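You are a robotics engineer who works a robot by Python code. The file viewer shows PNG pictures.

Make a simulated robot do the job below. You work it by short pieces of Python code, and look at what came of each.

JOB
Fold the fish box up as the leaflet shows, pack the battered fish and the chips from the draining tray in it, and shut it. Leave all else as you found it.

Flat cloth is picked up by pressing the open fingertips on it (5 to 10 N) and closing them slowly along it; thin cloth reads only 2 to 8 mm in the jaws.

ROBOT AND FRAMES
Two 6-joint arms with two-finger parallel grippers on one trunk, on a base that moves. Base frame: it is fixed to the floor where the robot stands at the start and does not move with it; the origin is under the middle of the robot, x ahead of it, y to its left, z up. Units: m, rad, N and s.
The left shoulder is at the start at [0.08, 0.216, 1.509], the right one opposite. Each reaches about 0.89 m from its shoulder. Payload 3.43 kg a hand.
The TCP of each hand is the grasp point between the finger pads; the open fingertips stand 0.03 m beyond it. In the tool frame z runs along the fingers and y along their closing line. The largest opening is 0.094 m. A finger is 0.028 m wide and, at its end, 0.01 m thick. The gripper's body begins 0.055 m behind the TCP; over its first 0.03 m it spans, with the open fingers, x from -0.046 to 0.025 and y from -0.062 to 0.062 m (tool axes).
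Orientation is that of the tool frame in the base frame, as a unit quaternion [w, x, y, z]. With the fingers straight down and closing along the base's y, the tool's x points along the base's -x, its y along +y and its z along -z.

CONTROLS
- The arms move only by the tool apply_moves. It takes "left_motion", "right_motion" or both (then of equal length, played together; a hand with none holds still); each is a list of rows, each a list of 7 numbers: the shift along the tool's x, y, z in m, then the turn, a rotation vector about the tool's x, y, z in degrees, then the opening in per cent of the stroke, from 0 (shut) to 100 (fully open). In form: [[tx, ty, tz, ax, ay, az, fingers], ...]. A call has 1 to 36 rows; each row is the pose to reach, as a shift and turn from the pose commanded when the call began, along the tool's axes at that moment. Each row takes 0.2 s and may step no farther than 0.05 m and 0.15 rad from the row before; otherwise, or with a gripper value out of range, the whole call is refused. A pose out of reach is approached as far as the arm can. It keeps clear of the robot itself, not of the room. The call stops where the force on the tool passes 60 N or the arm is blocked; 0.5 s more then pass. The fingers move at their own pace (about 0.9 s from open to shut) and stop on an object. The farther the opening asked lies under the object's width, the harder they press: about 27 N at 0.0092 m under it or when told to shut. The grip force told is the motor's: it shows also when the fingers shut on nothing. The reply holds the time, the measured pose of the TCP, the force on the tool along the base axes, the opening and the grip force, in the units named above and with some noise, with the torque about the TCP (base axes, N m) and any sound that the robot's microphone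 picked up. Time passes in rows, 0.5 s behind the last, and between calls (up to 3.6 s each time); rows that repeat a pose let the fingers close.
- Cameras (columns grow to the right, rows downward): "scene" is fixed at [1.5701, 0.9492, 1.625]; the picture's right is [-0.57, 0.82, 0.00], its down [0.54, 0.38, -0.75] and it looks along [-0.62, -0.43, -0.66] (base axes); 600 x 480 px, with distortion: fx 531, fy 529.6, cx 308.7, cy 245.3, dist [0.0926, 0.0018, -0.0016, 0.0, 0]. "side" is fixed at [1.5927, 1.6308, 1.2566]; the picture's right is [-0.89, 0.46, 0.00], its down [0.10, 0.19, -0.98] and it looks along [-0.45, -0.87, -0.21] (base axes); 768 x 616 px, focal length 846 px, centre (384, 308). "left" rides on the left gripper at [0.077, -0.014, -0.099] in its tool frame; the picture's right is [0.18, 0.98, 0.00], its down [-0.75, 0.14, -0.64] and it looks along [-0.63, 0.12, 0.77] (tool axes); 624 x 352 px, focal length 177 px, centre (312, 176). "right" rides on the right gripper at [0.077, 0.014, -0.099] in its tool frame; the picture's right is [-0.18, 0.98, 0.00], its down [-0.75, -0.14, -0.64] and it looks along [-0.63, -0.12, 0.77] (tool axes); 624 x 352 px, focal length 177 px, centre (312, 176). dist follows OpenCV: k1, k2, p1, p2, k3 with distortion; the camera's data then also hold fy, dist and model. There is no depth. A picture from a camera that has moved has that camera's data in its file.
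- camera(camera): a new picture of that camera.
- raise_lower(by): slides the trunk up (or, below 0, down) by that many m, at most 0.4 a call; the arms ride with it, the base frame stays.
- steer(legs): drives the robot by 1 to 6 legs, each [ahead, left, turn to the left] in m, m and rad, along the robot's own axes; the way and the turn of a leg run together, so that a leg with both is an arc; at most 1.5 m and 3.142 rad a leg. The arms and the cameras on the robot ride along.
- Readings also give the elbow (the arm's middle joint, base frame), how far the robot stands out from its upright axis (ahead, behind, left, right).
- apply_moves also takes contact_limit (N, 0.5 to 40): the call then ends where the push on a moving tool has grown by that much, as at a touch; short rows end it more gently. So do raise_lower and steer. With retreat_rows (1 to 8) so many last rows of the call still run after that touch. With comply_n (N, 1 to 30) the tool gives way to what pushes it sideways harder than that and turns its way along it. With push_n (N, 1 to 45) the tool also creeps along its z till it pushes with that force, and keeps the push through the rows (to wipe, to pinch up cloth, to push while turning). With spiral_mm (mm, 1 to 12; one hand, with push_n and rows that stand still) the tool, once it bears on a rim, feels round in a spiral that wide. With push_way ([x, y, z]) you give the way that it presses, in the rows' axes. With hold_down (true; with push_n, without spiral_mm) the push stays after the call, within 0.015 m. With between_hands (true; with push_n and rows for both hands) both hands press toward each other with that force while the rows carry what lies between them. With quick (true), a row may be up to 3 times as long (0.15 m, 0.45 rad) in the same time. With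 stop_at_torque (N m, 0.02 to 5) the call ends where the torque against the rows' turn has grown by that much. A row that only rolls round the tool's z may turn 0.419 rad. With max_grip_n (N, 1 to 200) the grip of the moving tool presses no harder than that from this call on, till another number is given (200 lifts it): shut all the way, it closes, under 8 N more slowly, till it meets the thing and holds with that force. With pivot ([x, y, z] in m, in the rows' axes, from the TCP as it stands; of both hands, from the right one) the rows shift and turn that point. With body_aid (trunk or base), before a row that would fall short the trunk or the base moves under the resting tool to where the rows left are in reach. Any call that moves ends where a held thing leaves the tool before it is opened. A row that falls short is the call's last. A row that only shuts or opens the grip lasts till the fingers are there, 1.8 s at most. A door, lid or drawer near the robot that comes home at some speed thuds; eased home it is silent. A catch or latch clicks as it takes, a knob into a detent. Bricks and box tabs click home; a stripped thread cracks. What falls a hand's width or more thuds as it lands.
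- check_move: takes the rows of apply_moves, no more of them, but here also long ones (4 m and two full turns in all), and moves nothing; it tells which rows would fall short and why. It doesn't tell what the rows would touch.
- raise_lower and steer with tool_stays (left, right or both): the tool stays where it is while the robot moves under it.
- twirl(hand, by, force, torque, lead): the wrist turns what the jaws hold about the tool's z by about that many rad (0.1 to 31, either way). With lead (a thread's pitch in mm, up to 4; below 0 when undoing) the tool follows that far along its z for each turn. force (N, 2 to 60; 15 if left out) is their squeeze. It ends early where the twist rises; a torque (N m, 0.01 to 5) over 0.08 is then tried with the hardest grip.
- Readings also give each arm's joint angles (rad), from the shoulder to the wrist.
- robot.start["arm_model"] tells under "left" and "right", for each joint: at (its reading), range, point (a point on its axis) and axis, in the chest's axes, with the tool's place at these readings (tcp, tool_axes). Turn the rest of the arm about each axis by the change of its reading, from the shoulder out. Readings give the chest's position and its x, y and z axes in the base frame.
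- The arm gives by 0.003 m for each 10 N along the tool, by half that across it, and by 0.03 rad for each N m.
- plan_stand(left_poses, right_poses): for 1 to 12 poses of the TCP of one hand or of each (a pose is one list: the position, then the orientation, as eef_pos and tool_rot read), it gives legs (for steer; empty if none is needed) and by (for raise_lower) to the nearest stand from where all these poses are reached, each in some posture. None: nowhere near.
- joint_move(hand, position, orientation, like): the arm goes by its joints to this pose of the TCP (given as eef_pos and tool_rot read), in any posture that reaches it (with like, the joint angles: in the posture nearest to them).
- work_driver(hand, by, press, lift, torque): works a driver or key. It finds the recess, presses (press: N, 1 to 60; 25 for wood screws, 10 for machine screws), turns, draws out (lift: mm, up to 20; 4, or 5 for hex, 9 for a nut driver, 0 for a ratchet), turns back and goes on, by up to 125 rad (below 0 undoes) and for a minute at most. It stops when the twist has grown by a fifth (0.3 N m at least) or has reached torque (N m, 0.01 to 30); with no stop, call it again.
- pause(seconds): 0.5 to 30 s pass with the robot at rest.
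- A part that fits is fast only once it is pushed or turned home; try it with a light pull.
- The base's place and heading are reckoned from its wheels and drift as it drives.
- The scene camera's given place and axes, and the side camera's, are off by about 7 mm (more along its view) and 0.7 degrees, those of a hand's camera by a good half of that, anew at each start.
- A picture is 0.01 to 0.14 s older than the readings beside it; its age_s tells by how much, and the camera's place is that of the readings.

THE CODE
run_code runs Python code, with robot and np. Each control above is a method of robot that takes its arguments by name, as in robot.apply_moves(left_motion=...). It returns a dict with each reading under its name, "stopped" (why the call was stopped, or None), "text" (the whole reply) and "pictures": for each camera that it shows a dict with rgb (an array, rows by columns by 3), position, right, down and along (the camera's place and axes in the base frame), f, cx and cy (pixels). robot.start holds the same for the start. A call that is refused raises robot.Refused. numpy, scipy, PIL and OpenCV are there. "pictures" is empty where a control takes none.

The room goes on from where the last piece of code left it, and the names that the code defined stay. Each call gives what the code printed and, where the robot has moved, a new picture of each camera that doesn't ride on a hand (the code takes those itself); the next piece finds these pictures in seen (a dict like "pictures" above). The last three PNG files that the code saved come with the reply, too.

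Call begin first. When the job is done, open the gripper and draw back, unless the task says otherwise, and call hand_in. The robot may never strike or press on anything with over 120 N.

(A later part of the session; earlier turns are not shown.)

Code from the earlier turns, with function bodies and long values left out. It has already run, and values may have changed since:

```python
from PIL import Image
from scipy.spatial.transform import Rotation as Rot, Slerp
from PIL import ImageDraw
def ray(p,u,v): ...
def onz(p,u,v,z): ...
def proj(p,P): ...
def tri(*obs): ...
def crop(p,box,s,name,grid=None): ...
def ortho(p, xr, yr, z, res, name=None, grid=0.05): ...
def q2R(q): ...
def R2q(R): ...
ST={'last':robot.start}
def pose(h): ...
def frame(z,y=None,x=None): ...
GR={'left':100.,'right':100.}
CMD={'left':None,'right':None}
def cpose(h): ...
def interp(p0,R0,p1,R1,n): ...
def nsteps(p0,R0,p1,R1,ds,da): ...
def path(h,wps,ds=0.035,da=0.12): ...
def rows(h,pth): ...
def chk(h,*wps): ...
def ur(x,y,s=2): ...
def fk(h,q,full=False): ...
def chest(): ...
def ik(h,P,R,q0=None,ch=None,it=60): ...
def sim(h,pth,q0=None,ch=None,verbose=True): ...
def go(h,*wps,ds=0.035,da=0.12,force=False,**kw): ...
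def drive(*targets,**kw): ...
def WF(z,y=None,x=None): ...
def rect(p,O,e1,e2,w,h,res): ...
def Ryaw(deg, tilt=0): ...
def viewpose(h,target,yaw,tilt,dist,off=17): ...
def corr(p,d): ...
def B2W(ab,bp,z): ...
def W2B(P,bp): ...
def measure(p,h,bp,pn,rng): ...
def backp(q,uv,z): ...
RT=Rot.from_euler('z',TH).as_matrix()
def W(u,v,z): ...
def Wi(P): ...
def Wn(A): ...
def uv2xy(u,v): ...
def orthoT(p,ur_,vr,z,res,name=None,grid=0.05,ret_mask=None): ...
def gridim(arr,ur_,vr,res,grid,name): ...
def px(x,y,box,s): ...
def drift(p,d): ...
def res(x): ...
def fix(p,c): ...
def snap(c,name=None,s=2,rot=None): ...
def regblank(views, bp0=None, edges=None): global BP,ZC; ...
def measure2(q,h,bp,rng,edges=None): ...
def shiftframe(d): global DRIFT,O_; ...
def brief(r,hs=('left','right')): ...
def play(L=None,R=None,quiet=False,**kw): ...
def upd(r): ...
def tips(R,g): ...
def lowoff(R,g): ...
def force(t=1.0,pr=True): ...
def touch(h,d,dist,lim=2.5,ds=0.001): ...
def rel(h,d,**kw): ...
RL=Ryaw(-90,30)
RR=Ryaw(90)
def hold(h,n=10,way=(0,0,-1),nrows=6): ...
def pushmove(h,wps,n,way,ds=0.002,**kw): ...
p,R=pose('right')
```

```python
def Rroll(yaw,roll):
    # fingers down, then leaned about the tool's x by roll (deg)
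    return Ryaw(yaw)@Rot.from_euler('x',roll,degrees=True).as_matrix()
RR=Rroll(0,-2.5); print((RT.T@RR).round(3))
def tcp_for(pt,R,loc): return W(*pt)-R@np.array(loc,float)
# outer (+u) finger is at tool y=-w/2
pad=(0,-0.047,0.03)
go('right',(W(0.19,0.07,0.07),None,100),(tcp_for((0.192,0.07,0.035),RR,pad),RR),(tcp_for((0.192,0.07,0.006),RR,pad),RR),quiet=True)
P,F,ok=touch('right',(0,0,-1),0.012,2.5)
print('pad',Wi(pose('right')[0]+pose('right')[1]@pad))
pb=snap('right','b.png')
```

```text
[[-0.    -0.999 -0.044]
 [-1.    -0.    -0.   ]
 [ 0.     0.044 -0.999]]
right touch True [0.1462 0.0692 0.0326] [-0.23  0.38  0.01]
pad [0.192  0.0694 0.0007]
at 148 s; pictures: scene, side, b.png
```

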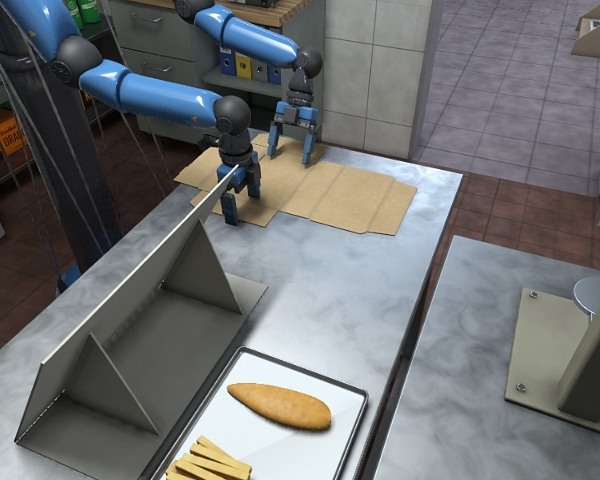

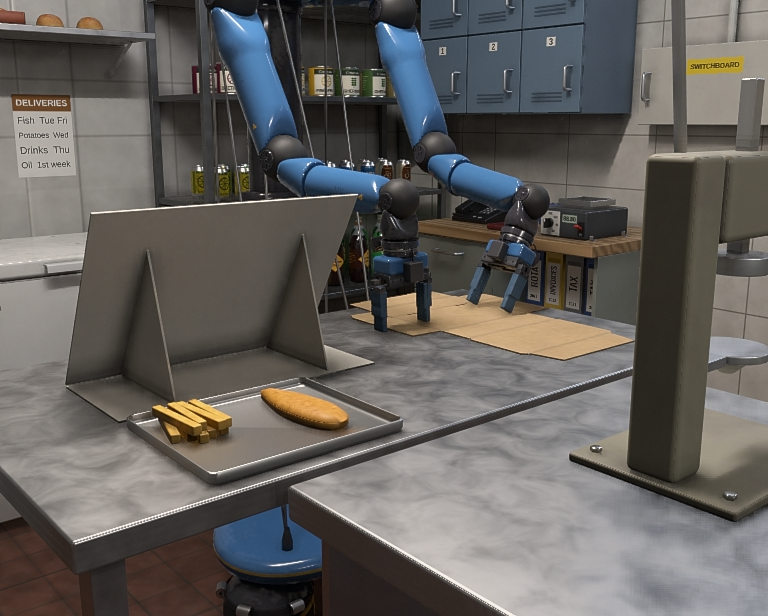

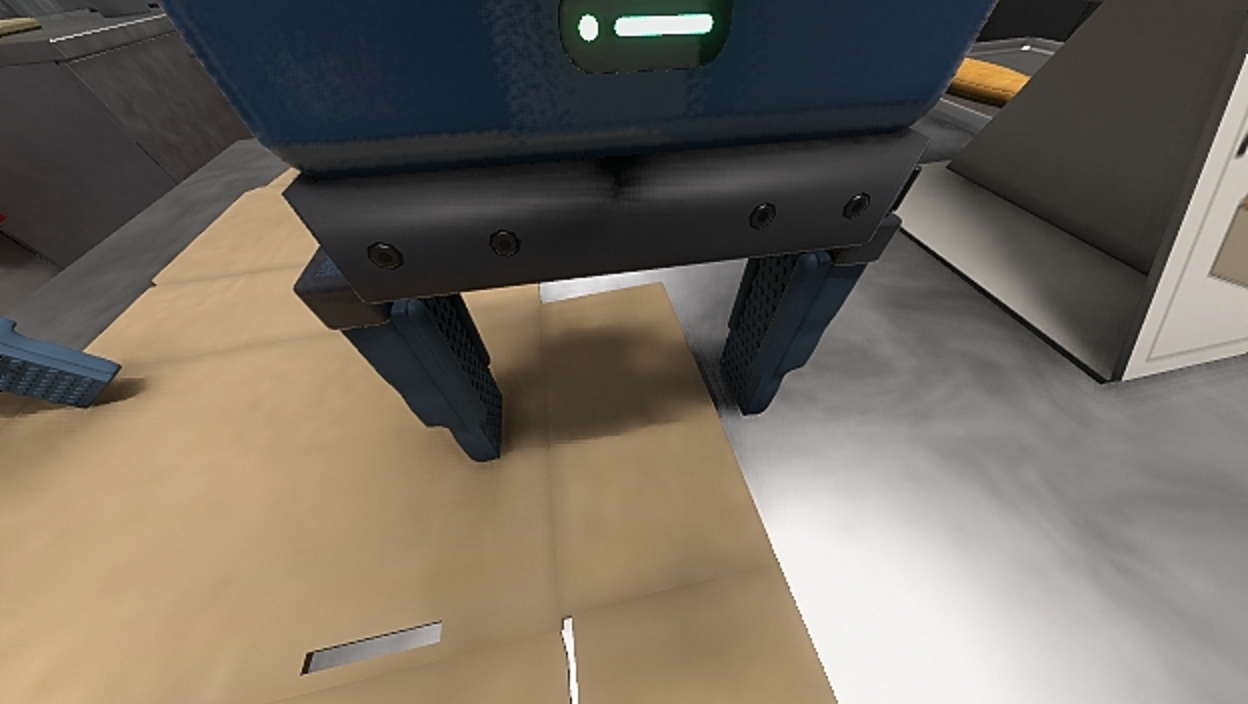

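```python
def padpos(h,loc): return Wi(pose(h)[0]+pose(h)[1]@np.array(loc,float))
rel('right',(0,0,-0.001),ds=0.001,quiet=True); force(0.6)
p,R=pose('right')
r=pushmove('right',[(p,R)]*10,4,(-1,0,0)); print(padpos('right',pad)); force(0.6)
p,R=pose('right')
r=pushmove('right',[(p,R)]*2+[(p+np.array([0,0,0.010]),R)],4,(-1,0,0),ds=0.001); print(padpos('right',pad))
force(0.6)
pb=snap('right','b.png')
```

```text
F {'left': array([ 0.57, -1.05, 12.  ]), 'right': array([ 0.09, -0.5 ,  2.56])} {'left': array([-0.0902,  0.0754,  0.0346]), 'right': array([0.1461, 0.0695, 0.0312])}
t=151.1
 right: p=[0.1414 0.0705 0.0309] z=[-0.035  0.002 -0.999] y=[-0.999 -0.     0.035] F=[ 1.57 -0.16  1.92] w=0.094 gf=0.4
[ 0.1873  0.0706 -0.0007]
F {'left': array([ 0.25, -0.94, 11.94]), 'right': array([ 1.41, -1.02,  1.81])} {'left': array([-0.0902,  0.0754,  0.0346]), 'right': array([0.1414, 0.0705, 0.0309])}
t=154.5
 right: p=[0.1315 0.0699 0.0419] z=[-0.043  0.001 -0.999] y=[-0.999 -0.003  0.043] F=[-0.44  0.38 -0.4 ] w=0.0939 gf=0.1
[0.1772 0.07   0.0099]
F {'left': array([ 0.03, -1.47, 11.87]), 'right': array([0.03, 0.14, 0.19])} {'left': array([-0.0902,  0.0754,  0.0346]), 'right': array([0.1315, 0.0699, 0.0418])}
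at 155 s; pictures: scene, side, b.png
```

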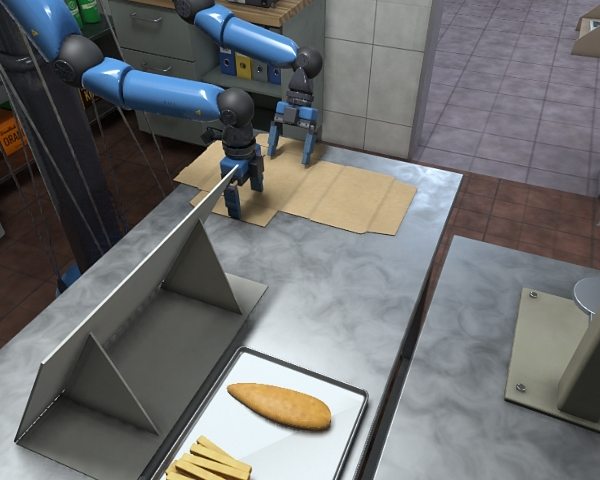

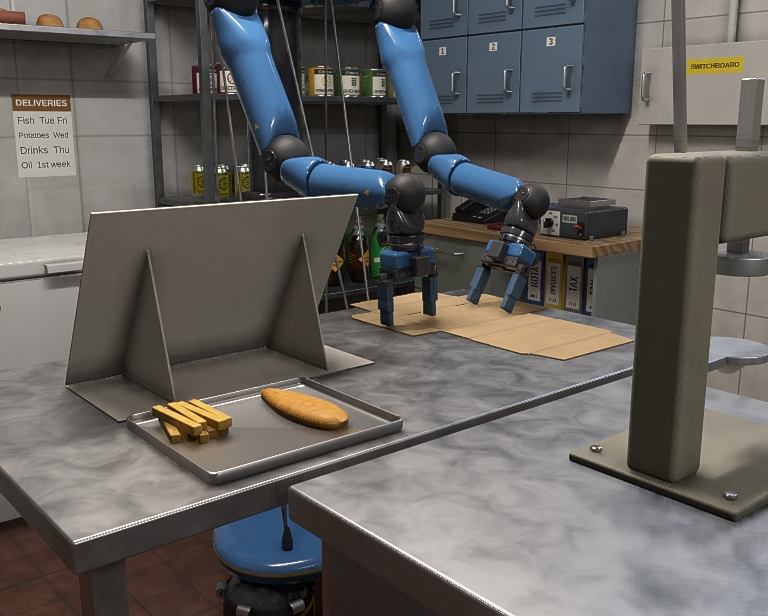

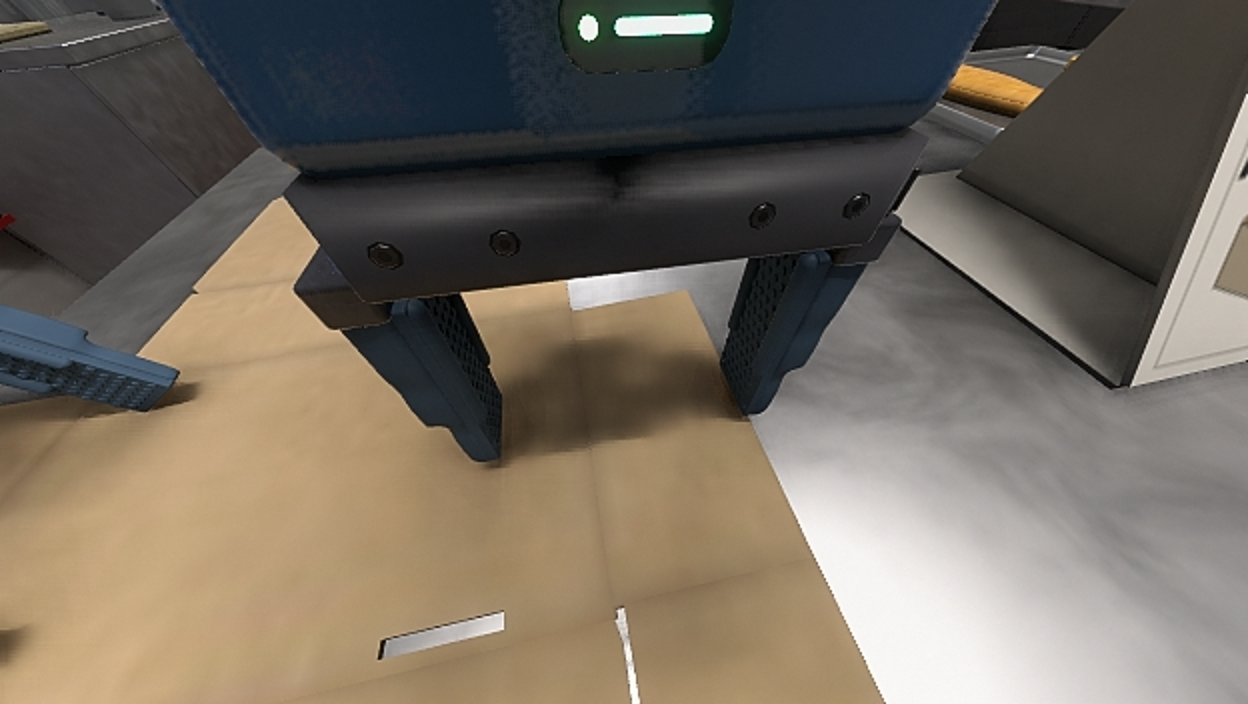

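```python
CMD['right']=None
go('right',(tcp_for((0.189,0.07,0.008),RR,pad),RR),(tcp_for((0.189,0.07,0.0003),RR,pad),RR),ds=0.002,quiet=True)
force(0.5); print(padpos('right',pad))
for k in range(10):
    rel('right',(-0.001,0,0),quiet=True); F=force(0.5,False); print(padpos('right',pad),F['right'].round(1),F['left'].round(1))
    if F['right'][0]>4.5: break
pb=snap('right','b.png')
```

```text
F {'left': array([-0.03, -0.8 , 11.74]), 'right': array([ 0.25, -0.56,  3.41])} {'left': array([-0.0902,  0.0754,  0.0346]), 'right': array([0.1432, 0.0695, 0.0308])}
[ 0.1891  0.0696 -0.0008]
[ 0.1891  0.0697 -0.001 ] [ 2.4 -1.1  4.3] [-0.1 -0.5 11.2]
[0.1882 0.0707 0.0004] [ 1.9 -0.6  2.3] [-0.  -1.  11.4]
[0.1882 0.0708 0.0004] [ 2.1 -0.4  2.2] [ 0.  -1.  11.7]
[0.1881 0.0707 0.0001] [ 3.5 -1.4  3.8] [-0.2 -0.3 11.8]
[ 0.185   0.0703 -0.0006] [ 2.6 -0.8  2.1] [-0.1 -0.7 11.4]
[ 0.1852  0.0702 -0.0009] [ 3.4 -0.9  3.7] [-0.4 -0.8 11.5]
[ 0.1812  0.0694 -0.0002] [ 1.9 -0.2  2.6] [ 0.1 -1.3 11.7]
[ 0.1812  0.0693 -0.0004] [ 3.7 -1.2  3.9] [-0.1 -0.5 11.4]
[ 0.1807  0.0696 -0.0009] [ 3.9 -0.6  2.6] [-0.6 -1.1 11.4]
[ 0.1805  0.0694 -0.001 ] [7.  0.4 2.2] [-1.5 -1.6 11.6]
at 168 s; pictures: scene, side, b.png
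```

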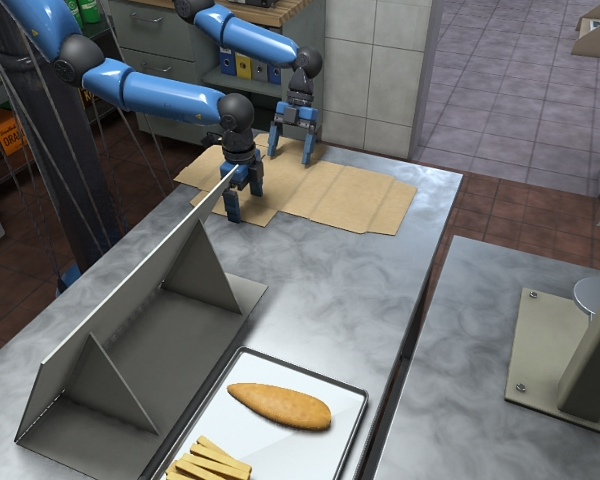

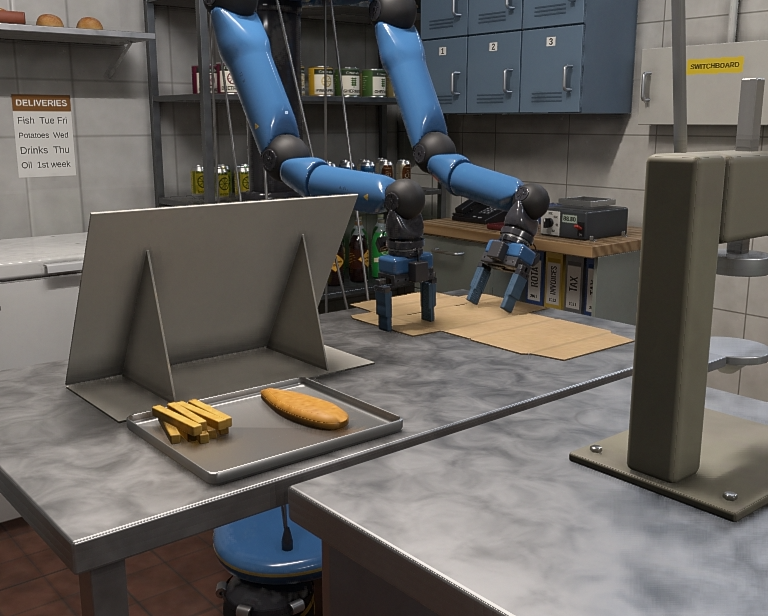

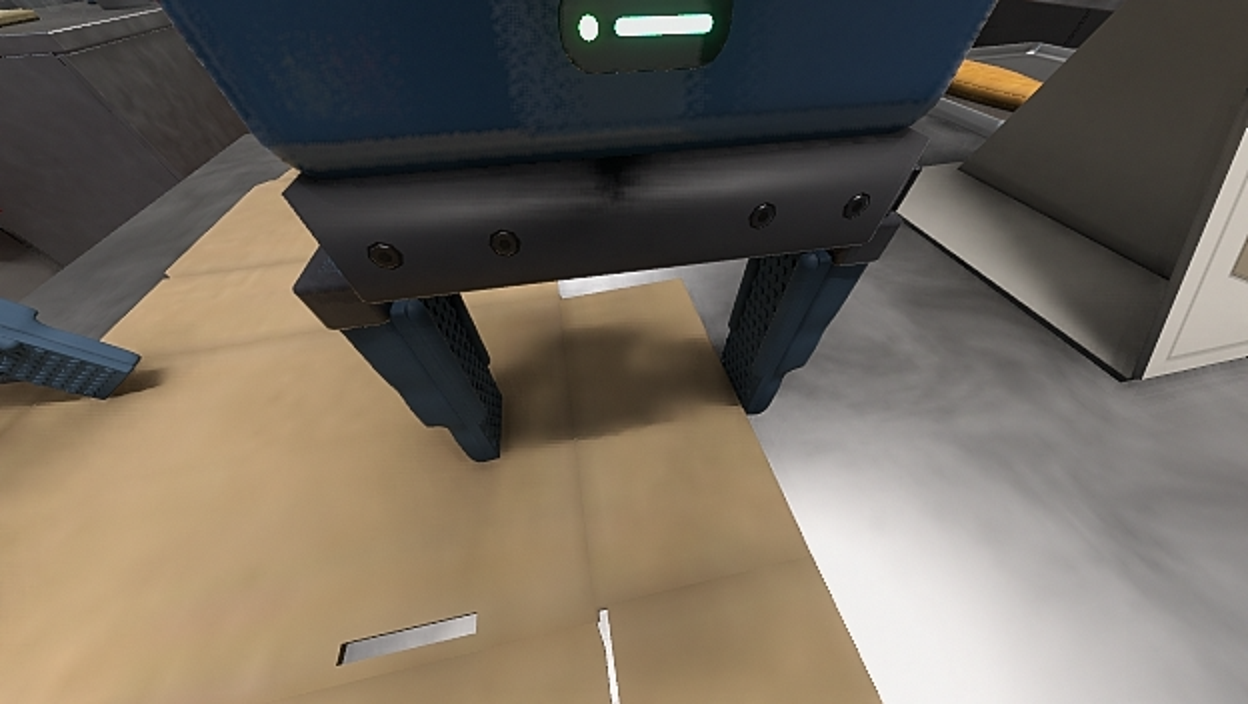

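```python
p0,R0=cpose('right'); Lw=0.067
for zz in (0.003,0.006,0.010,0.015):
    du=-(Lw-np.sqrt(Lw**2-zz**2))-0.0003
    go('right',(p0+RT@np.array([du,0,zz]),R0),ds=0.001,quiet=True); F=force(0.5,False); print(padpos('right',pad),F['right'].round(1),F['left'].round(1))
pb=snap('right','b.png')
```

```text
[0.1813 0.0698 0.0021] [ 6.3 -0.  -0.2] [-2.5 -1.4 11.6]
[0.1811 0.0691 0.0049] [ 5.9  0.3 -0.5] [-2.8 -1.7 12.2]
[0.1805 0.0705 0.0086] [ 5.9  0.2 -0.5] [-2.4 -1.6 12.2]
[0.1793 0.0707 0.0135] [ 5.7  0.6 -1. ] [-2.8 -2.  12. ]
at 174 s; pictures: scene, side, b.png
```

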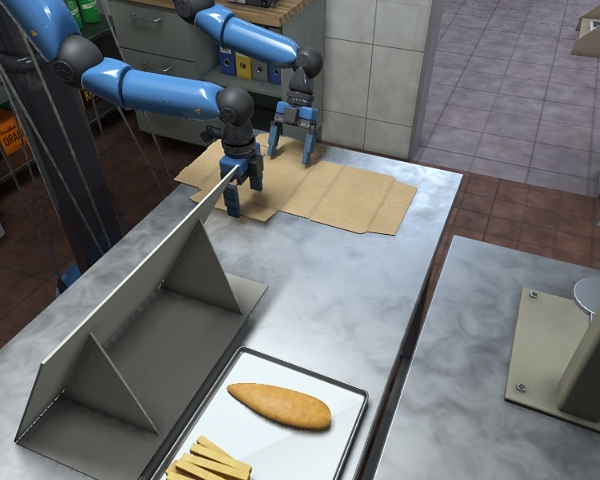

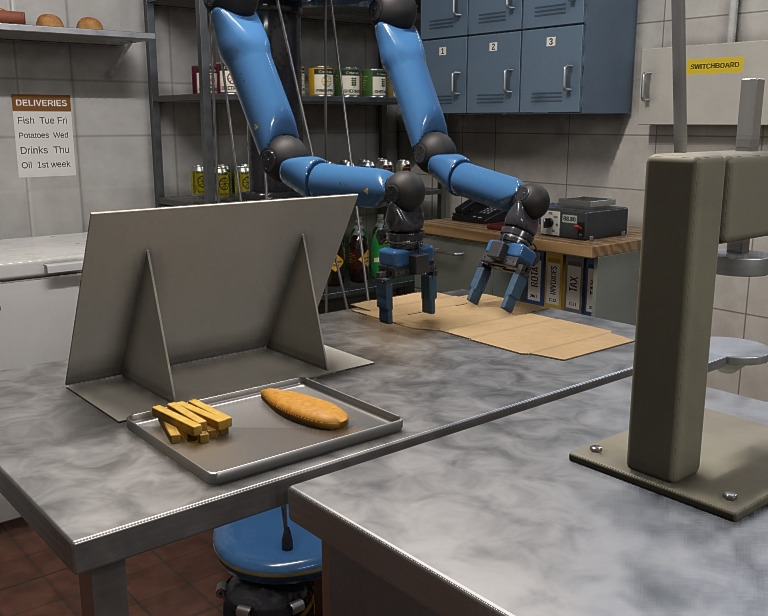

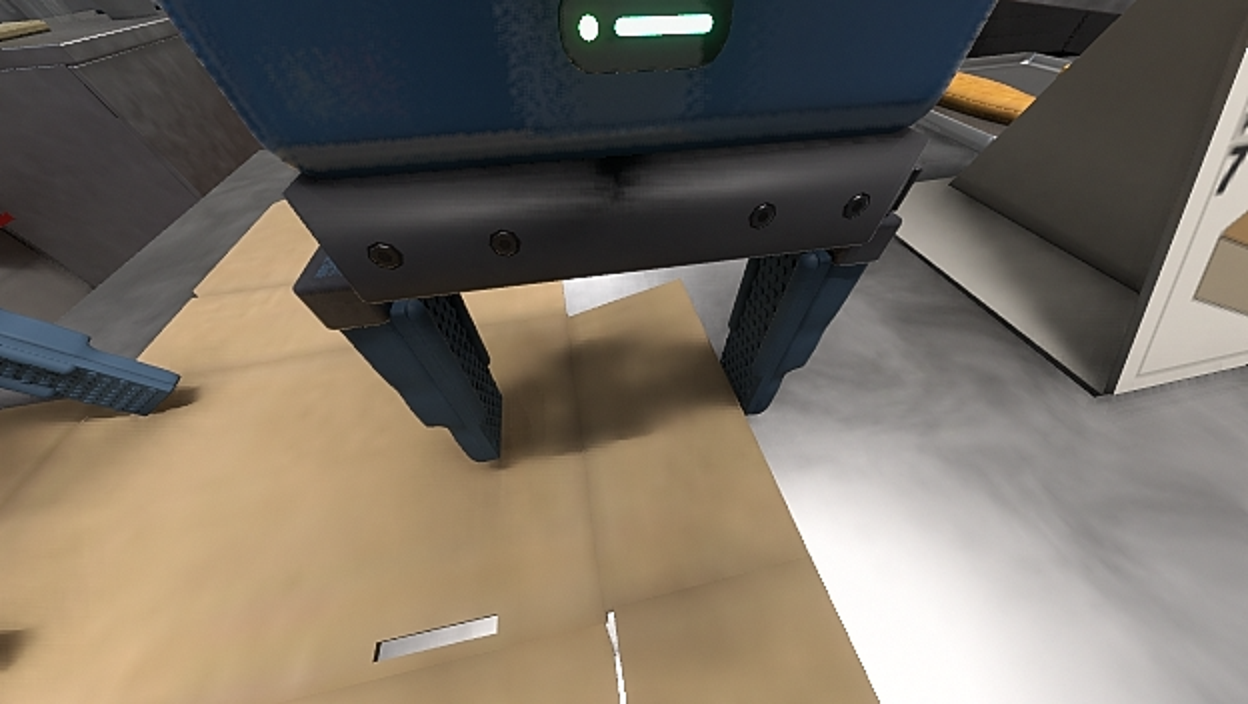

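```python
for th in (20,30,40,50):
    t=np.radians(th); du=-Lw*(1-np.cos(t))+0.0002; zz=Lw*np.sin(t)
    go('right',(p0+RT@np.array([du,0,zz]),R0),ds=0.002,quiet=True); F=force(0.5,False); print(th,padpos('right',pad),F['right'].round(1),F['left'].round(1))
pb=snap('right','b.png');pa=snap('left','a.png')
```

```text
20 [0.1769 0.0695 0.0225] [ 5.4  0.6 -0.8] [-2.8 -1.8 11.9]
30 [0.1717 0.0698 0.0327] [5.9 0.6 0.1] [-3.2 -1.  12.1]
40 [0.1647 0.0695 0.0413] [ 5.  -0.5  1.5] [-2.8 -1.2 11.3]
50 [0.1557 0.0705 0.0524] [4.2 1.  1.4] [-2.8 -1.1 12. ]
at 182 s; pictures: scene, side, b.png, a.png
```

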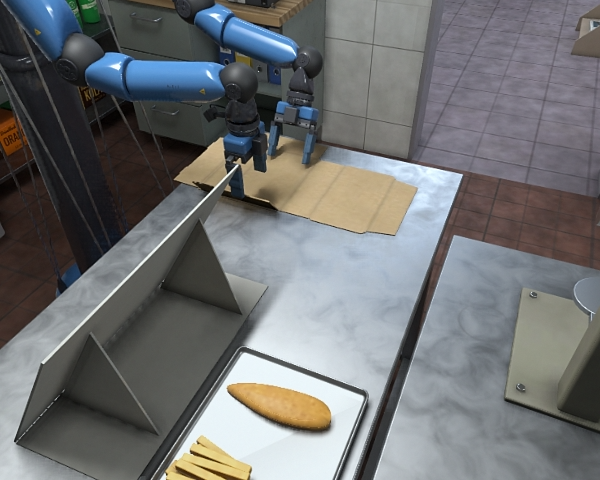

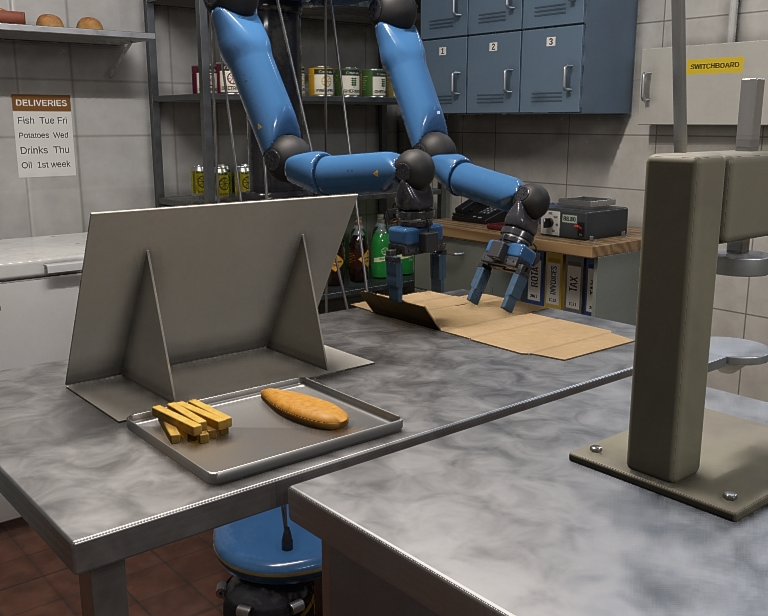

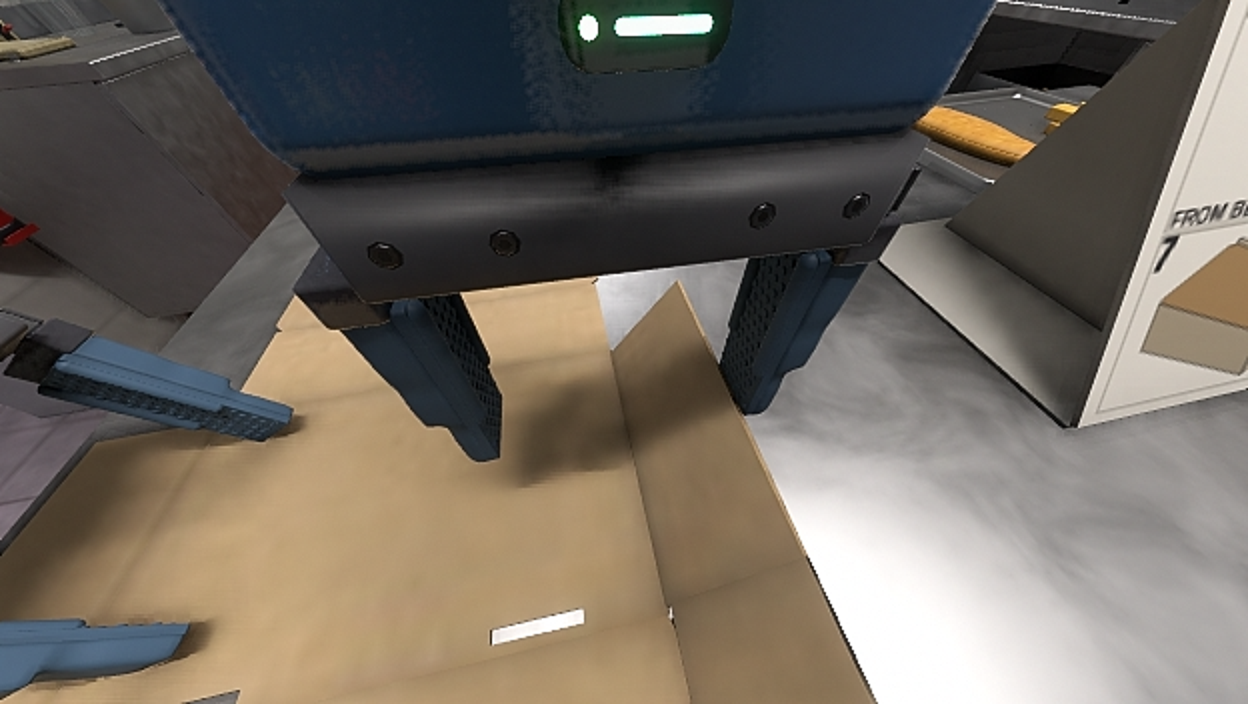

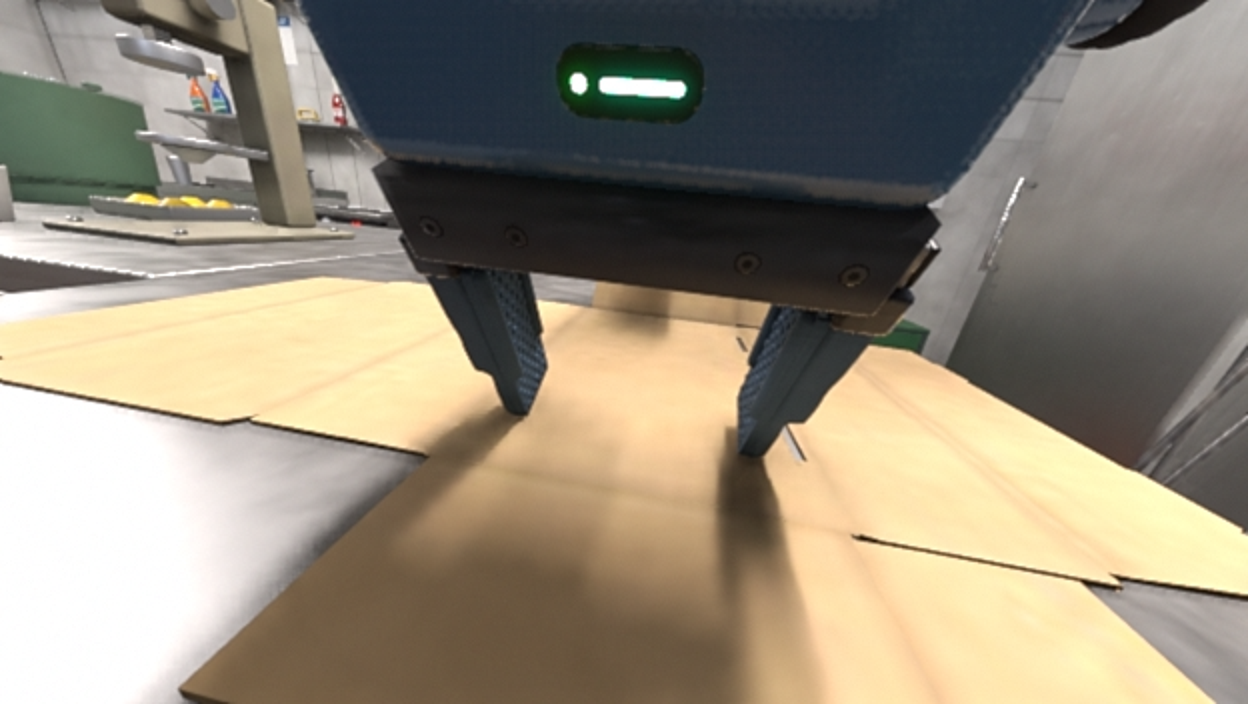

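```python
HU=0.1168
for uu,zz in ((0.148,0.054),(0.135,0.054),(0.118,0.054),(0.104,0.053)):
    go('right',(tcp_for((uu,0.07,zz),RR,pad),RR),ds=0.002,quiet=True); F=force(0.5,False); print(padpos('right',pad),F['right'].round(1),F['left'].round(1))
p1=snap('right','a.png')
go('right',(tcp_for((0.165,0.07,0.053),RR,pad),RR),ds=0.006,quiet=True); force(1.0)
pb=snap('right','b.png')
# box model
def Rax(ax,deg): return Rot.from_rotvec(np.array(ax,float)*np.radians(deg)).as_matrix()
HZ=0.0015
def boxmodel(A,bp=(0,0,0)):
    P={}
    def child(par,pt,ax,deg):
        R0,t0=par; Ri=Rax(ax,deg); pt=np.array([*pt,0.]); return (R0@Ri,t0+R0@(pt-Ri@pt))
    fl=(Rax((0,0,1),np.degrees(bp[2])),np.array([bp[0],bp[1],HZ]))
    def add(n,T,poly): P[n]=np.array([[x,y,0] for x,y in poly])@T[0].T+T[1]
    add('floor',fl,[(-HU,0.001),(HU,0.001),(HU,0.144),(-HU,0.144)])
    for s,n in((1,'R'),(-1,'L')):
        T=child(fl,(s*HU,0),(0,-s,0),A.get('s'+n,0)); add('s'+n,T,[(s*HU,0.004),(s*0.1836,0.004),(s*0.1836,0.141),(s*HU,0.141)])
        E=child(T,(0,0.004),(-1,0,0),A.get('e'+n,0)); add('e'+n,E,[(s*0.12,0.004),(s*0.12,-0.0554),(s*0.174,-0.0554),(s*0.1836,-0.037),(s*0.1836,0.004)])
        add('slot'+n,fl,[(s*0.0458,0.0047),(s*0.0827,0.0047),(s*0.0827,0.0103),(s*0.0458,0.0103)])
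    T=child(fl,(0,0.001),(-1,0,0),A.get('f',0)); add('f',T,[(-0.117,0.001),(0.117,0.001),(0.117,-0.0675),(-0.117,-0.0675)])
    T=child(T,(0,-0.0675),(-1,0,0),A.get('sp',0)); add('sp',T,[(-0.113,-0.0675),(0.113,-0.0675),(0.113,-0.075),(-0.113,-0.075)])
    T=child(T,(0,-0.075),(-1,0,0),A.get('i',0)); add('i',T,[(-0.113,-0.075),(0.113,-0.075),(0.111,-0.1426),(0.082,-0.1426),(0.08,-0.1455),(0.048,-0.1455),(0.046,-0.1426),(-0.046,-0.1426),(-0.048,-0.1455),(-0.08,-0.1455),(-0.082,-0.1426),(-0.111,-0.1426)])
    T=child(fl,(0,0.144),(1,0,0),A.get('b',0)); add('b',T,[(-0.1166,0.144),(0.1166,0.144),(0.1166,0.2135),(-0.1166,0.2135)])
    T=child(T,(0,0.2135),(1,0,0),A.get('l',0)); add('l',T,[(-0.113,0.2135),(0.113,0.2135),(0.12,0.22),(0.12,0.338),(0.113,0.345),(-0.113,0.345),(-0.12,0.338),(-0.12,0.22)])
    T=child(T,(0,0.345),(1,0,0),A.get('t',0)); add('t',T,[(-0.107,0.345),(0.107,0.345),(0.097,0.405),(-0.097,0.405)])
    return P
def overlay(p,A,bp=(0,0,0),name='o.png',s=2,box=None,rot=False,only=None):
    im=Image.fromarray(p['rgb']); box=box or (0,0,im.width,im.height); im=im.crop(box); im=im.resize((int(im.width*s),int(im.height*s)),Image.BICUBIC); d=ImageDraw.Draw(im)
    for n,poly in boxmodel(A,bp).items():
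        if only and n not in only: continue
        for a,b in zip(poly,np.roll(poly,-1,0)):
            Q=Wn(np.linspace(a,b,12)); ok=(Q-p['position'])@p['along']>0.02; uv=(proj(p,Q)+0.5-np.array(box[:2]))*s
            for k in range(11):
                if ok[k] and ok[k+1]: d.line([tuple(uv[k]),tuple(uv[k+1])],fill=(0,255,0),width=1)
    if rot: im=im.rotate(180)
    if name: im.save(name)
    return im
def onplane(p,uv,axis,val):
    o,d=ray(p,*uv); o=Wi(o); d=d@RT; return o+d*(val-o[axis])/d[axis]
```

```text
[0.1489 0.0709 0.0537] [ 3.9 -0.2  3.1] [-2.7 -1.  11.4]
[0.1346 0.0692 0.0534] [3.1 0.2 2.1] [-2.7 -0.8 12.1]
[0.1169 0.0706 0.0527] [ 1.9 -0.6  1.7] [-2.7 -1.  12.1]
[0.1036 0.07   0.0517] [ 2.4  0.1 -1. ] [-2.7 -2.  12. ]
F {'left': array([-1.88, -1.22, 12.02]), 'right': array([ 0.06, -0.35,  0.02])} {'left': array([-0.0928,  0.0753,  0.0348]), 'right': array([0.1188, 0.069 , 0.0852])}
at 196 s; pictures: scene, side, a.png, b.png
```

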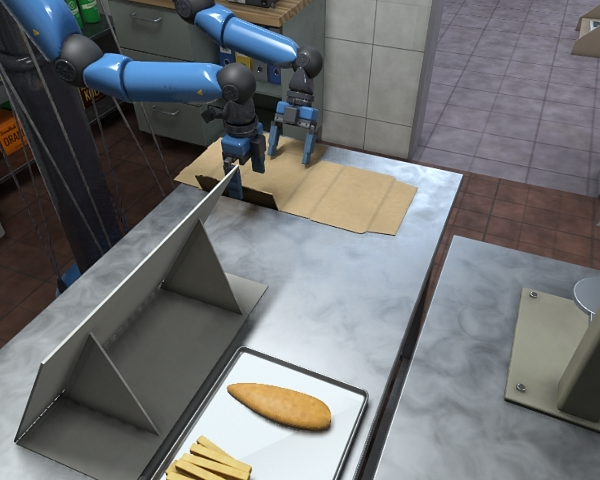

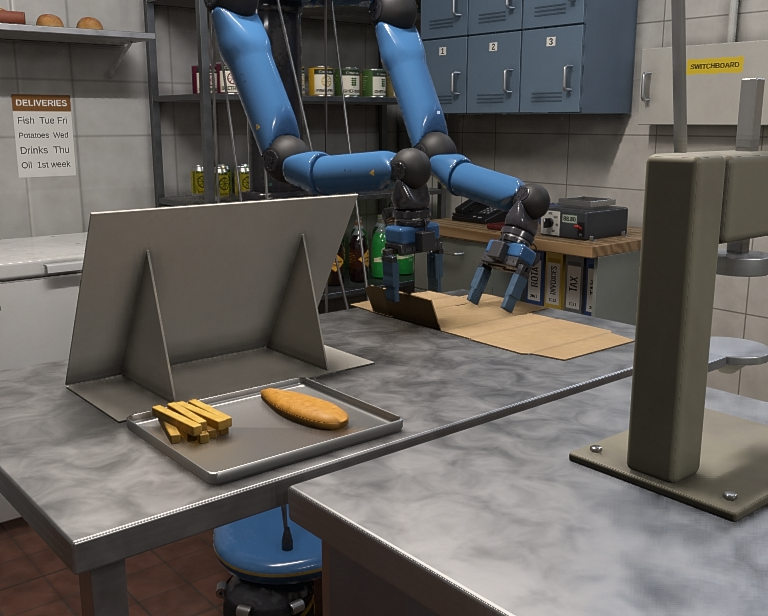

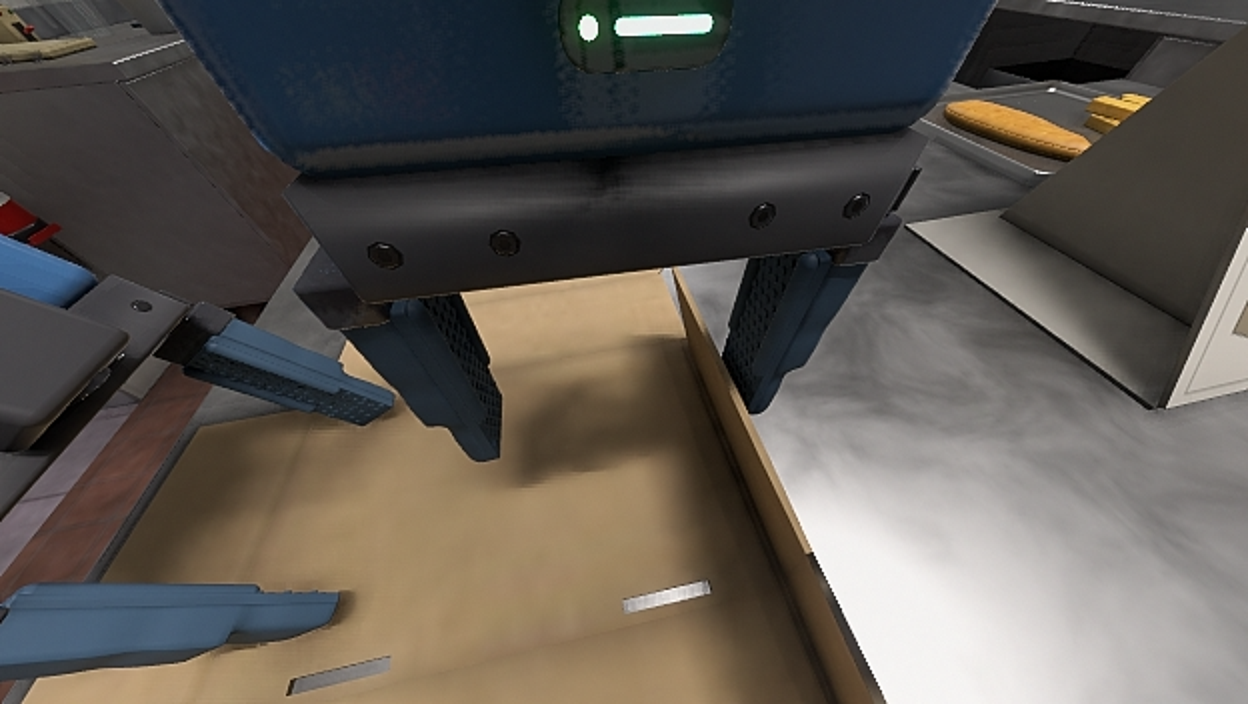

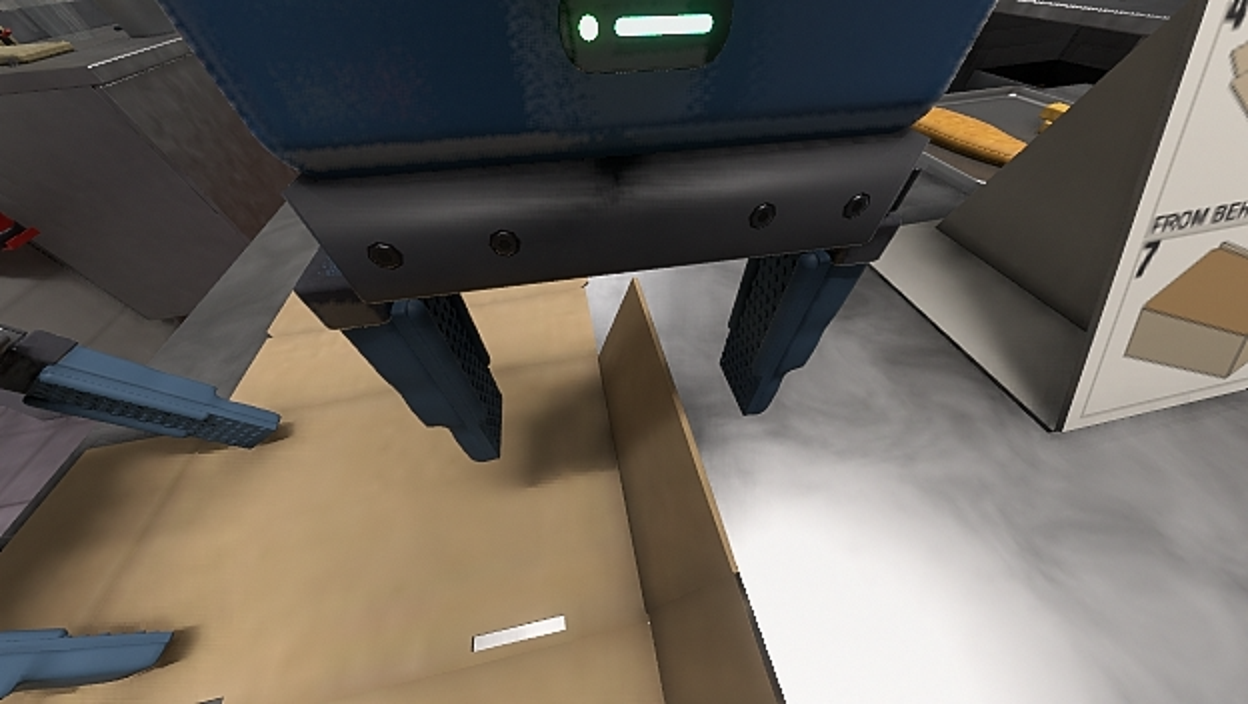

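```python
for p,pts in ((p1,[((672,270),0.141),((808,552),0.004)]),(pb,[((636,279),0.141),((736,573),0.004)])):
    for xy,v in pts:
        Q=onplane(p,ur(*xy),1,v); print(Q,np.degrees(np.arctan2(Q[2]-HZ,Q[0]-HU+0.003)),np.hypot(Q[2]-HZ,Q[0]-HU+0.003))
bp=regblank([(pb,'right'),(snap('left'),'left')],bp0=(-0.003,0,0),edges=('sa0','sa1','sb0','sb1','bw','lw','iw','inf'))
overlay(pb,{'sR':68},bp,rot=True)
```

```text
[0.0976 0.141  0.0633] 104.67413962674635 0.06387179847621868
[0.0902 0.004  0.0834] 106.07530942762023 0.08519244685460703
[0.1403 0.141  0.0613] 66.11273404964952 0.06536067440873039
[0.1373 0.004  0.0716] 71.49055577232521 0.0739541189214368
blank [-0.002  -0.0001] -0.18 64 0.57
at 196 s; pictures: o.png
```

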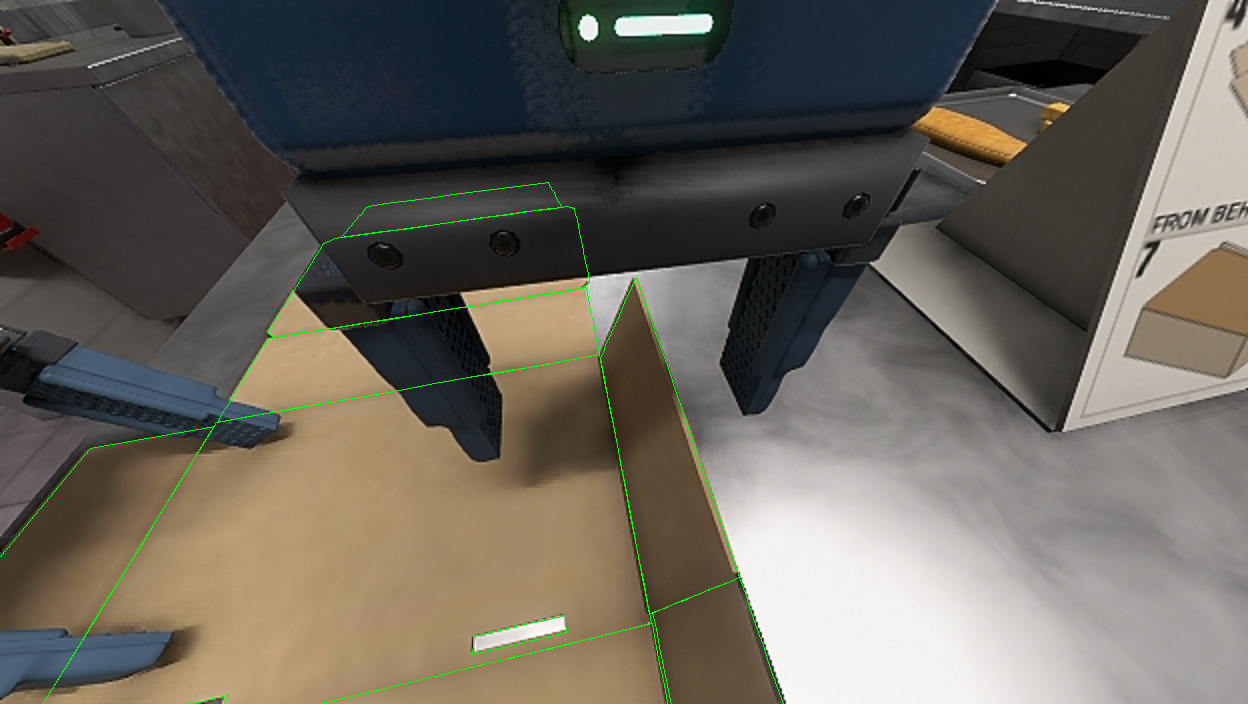

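```python
def sidept(s,th,r,bu=0.0,v=0.07):
    t=np.radians(th); return (bu+s*(HU+r*np.cos(t)+0.0015*np.sin(t)),v,HZ+r*np.sin(t)-0.0015*np.cos(t))
bu=-0.002
wps=[(tcp_for((0.135,0.07,0.053),RR,pad),RR)]+[(tcp_for(sidept(1,th,0.053,bu),RR,pad),RR) for th in (90,100,110,120,130)]
go('right',*wps,ds=0.004,quiet=True); force(1.0); print(padpos('right',pad))
p1=snap('right')
go('right',*[(tcp_for(sidept(1,th,0.053,bu),RR,pad),RR) for th in (115,100,85)],(tcp_for((0.155,0.07,0.053),RR,pad),RR),ds=0.008,quiet=True); force(1.0)
pb=snap('right')
bp=regblank([(pb,'right'),(snap('left'),'left')],bp0=bp,edges=('sa0','sa1','sb0','sb1','bw','lw','iw','inf'))
overlay(p1,{'sR':130},bp,'a.png',rot=True);overlay(pb,{'sR':90},bp,'b.png',rot=True)
```

```text
F {'left': array([-2.09, -0.92, 12.  ]), 'right': array([2.33, 0.7 , 1.63])} {'left': array([-0.0928,  0.0754,  0.0348]), 'right': array([0.0369, 0.0703, 0.0745])}
[0.0828 0.0705 0.0428]
F {'left': array([-1.71, -1.17, 12.08]), 'right': array([-0.22, -0.18,  0.05])} {'left': array([-0.0928,  0.0754,  0.0348]), 'right': array([0.1091, 0.0705, 0.0838])}
blank [-0.0017 -0.0025] -0.02 48 0.32
at 205 s; pictures: scene, side, a.png, b.png
```

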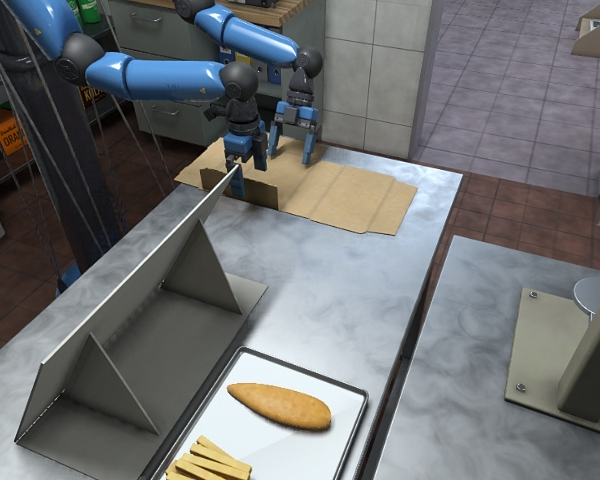

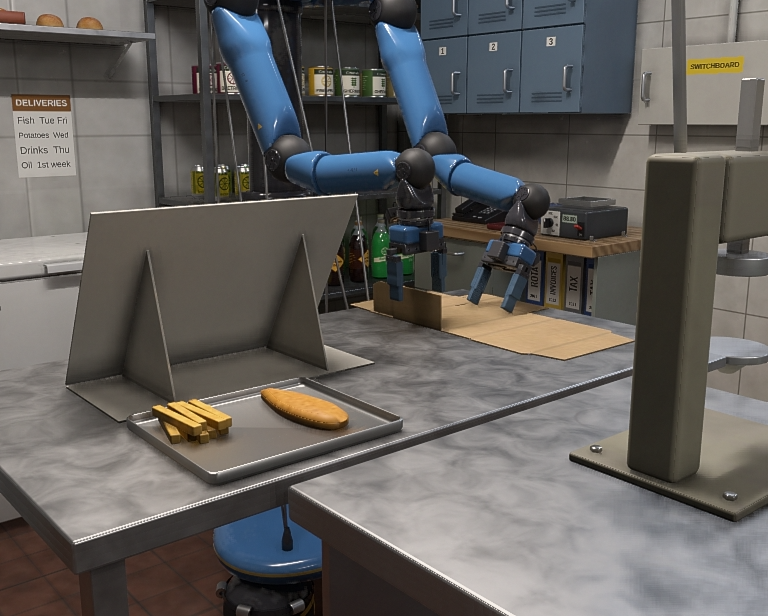

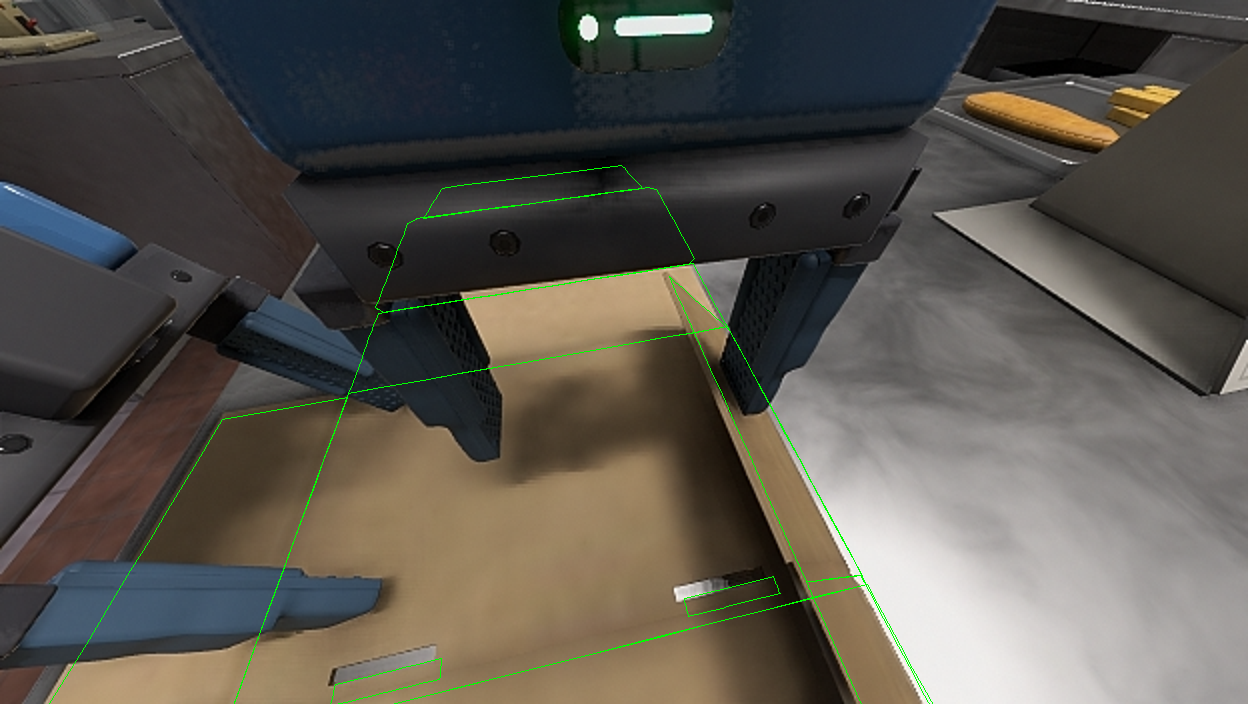

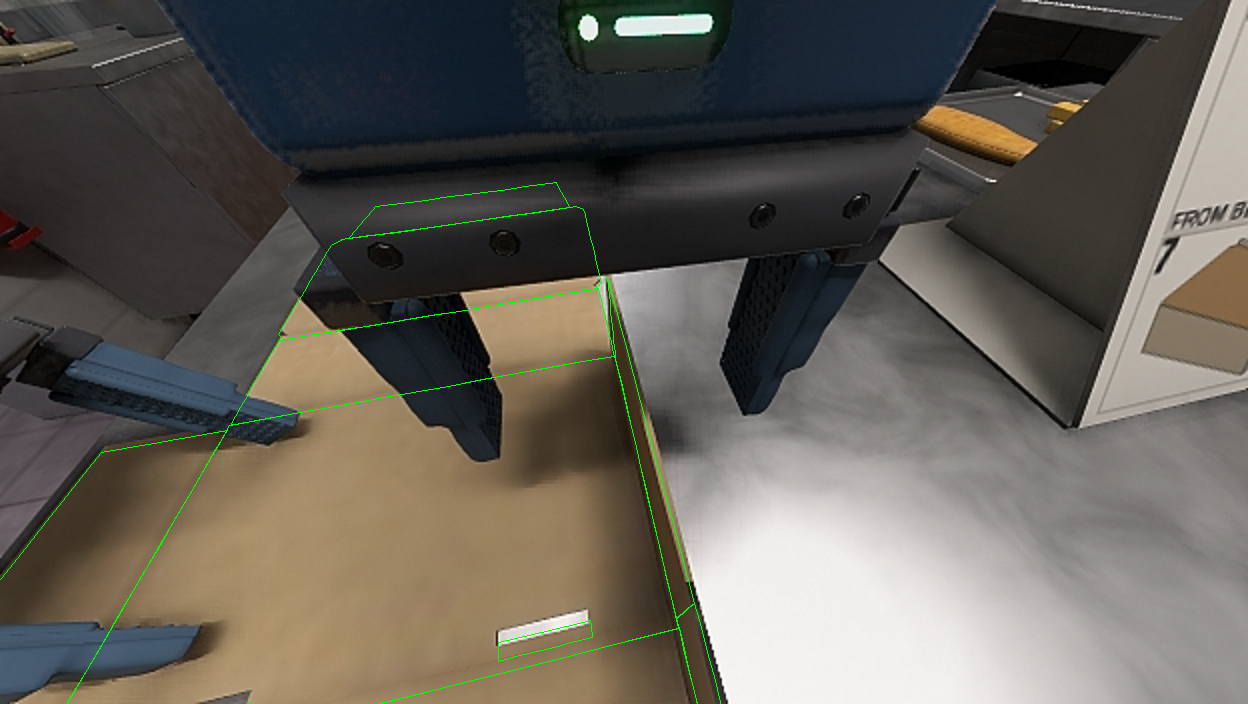

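```python
CMD['left']=None; CMD['right']=None
rel('right',(0,0,0.04),quiet=True)
rel('left',(0,0,0.06),quiet=True)
RLs=Rroll(0,2.5); padL=(0,0.047,0.03)
go('left',(tcp_for((-0.192,0.07,0.06),RLs,padL),RLs,100),quiet=True)
RH=Ryaw(90,15)
go('right',(W(0.10,0.075,0.13),None,90),(W(0.078,0.075,0.125),RH,90),(W(0.078,0.075,lowoff(RH,90)+0.006),RH,90),quiet=True)
touch('right',(0,0,-1),0.01,3.5); hold('right',15)
pa=snap('left');pb=snap('right','b.png')
bp=regblank([(pa,'left')],bp0=(-0.002,0.001,0),edges=('sa0','sa1','bw','lw','iw','inf','so','sb','ef'))
overlay(pa,{'sR':90},bp,'a.png',rot=True)
```

```text
right touch True [0.0779 0.0757 0.0349] [-0.05  0.23  1.09]
t=219.2
 right: p=[0.0778 0.0758 0.0346] z=[-0.259  0.    -0.966] y=[-0.006 -1.     0.001] F=[-0.06 -1.32 12.91] w=0.0847 gf=0.1
blank [-0.0033 -0.0023] -0.94 63 0.52
at 219 s; pictures: scene, side, b.png, a.png
```

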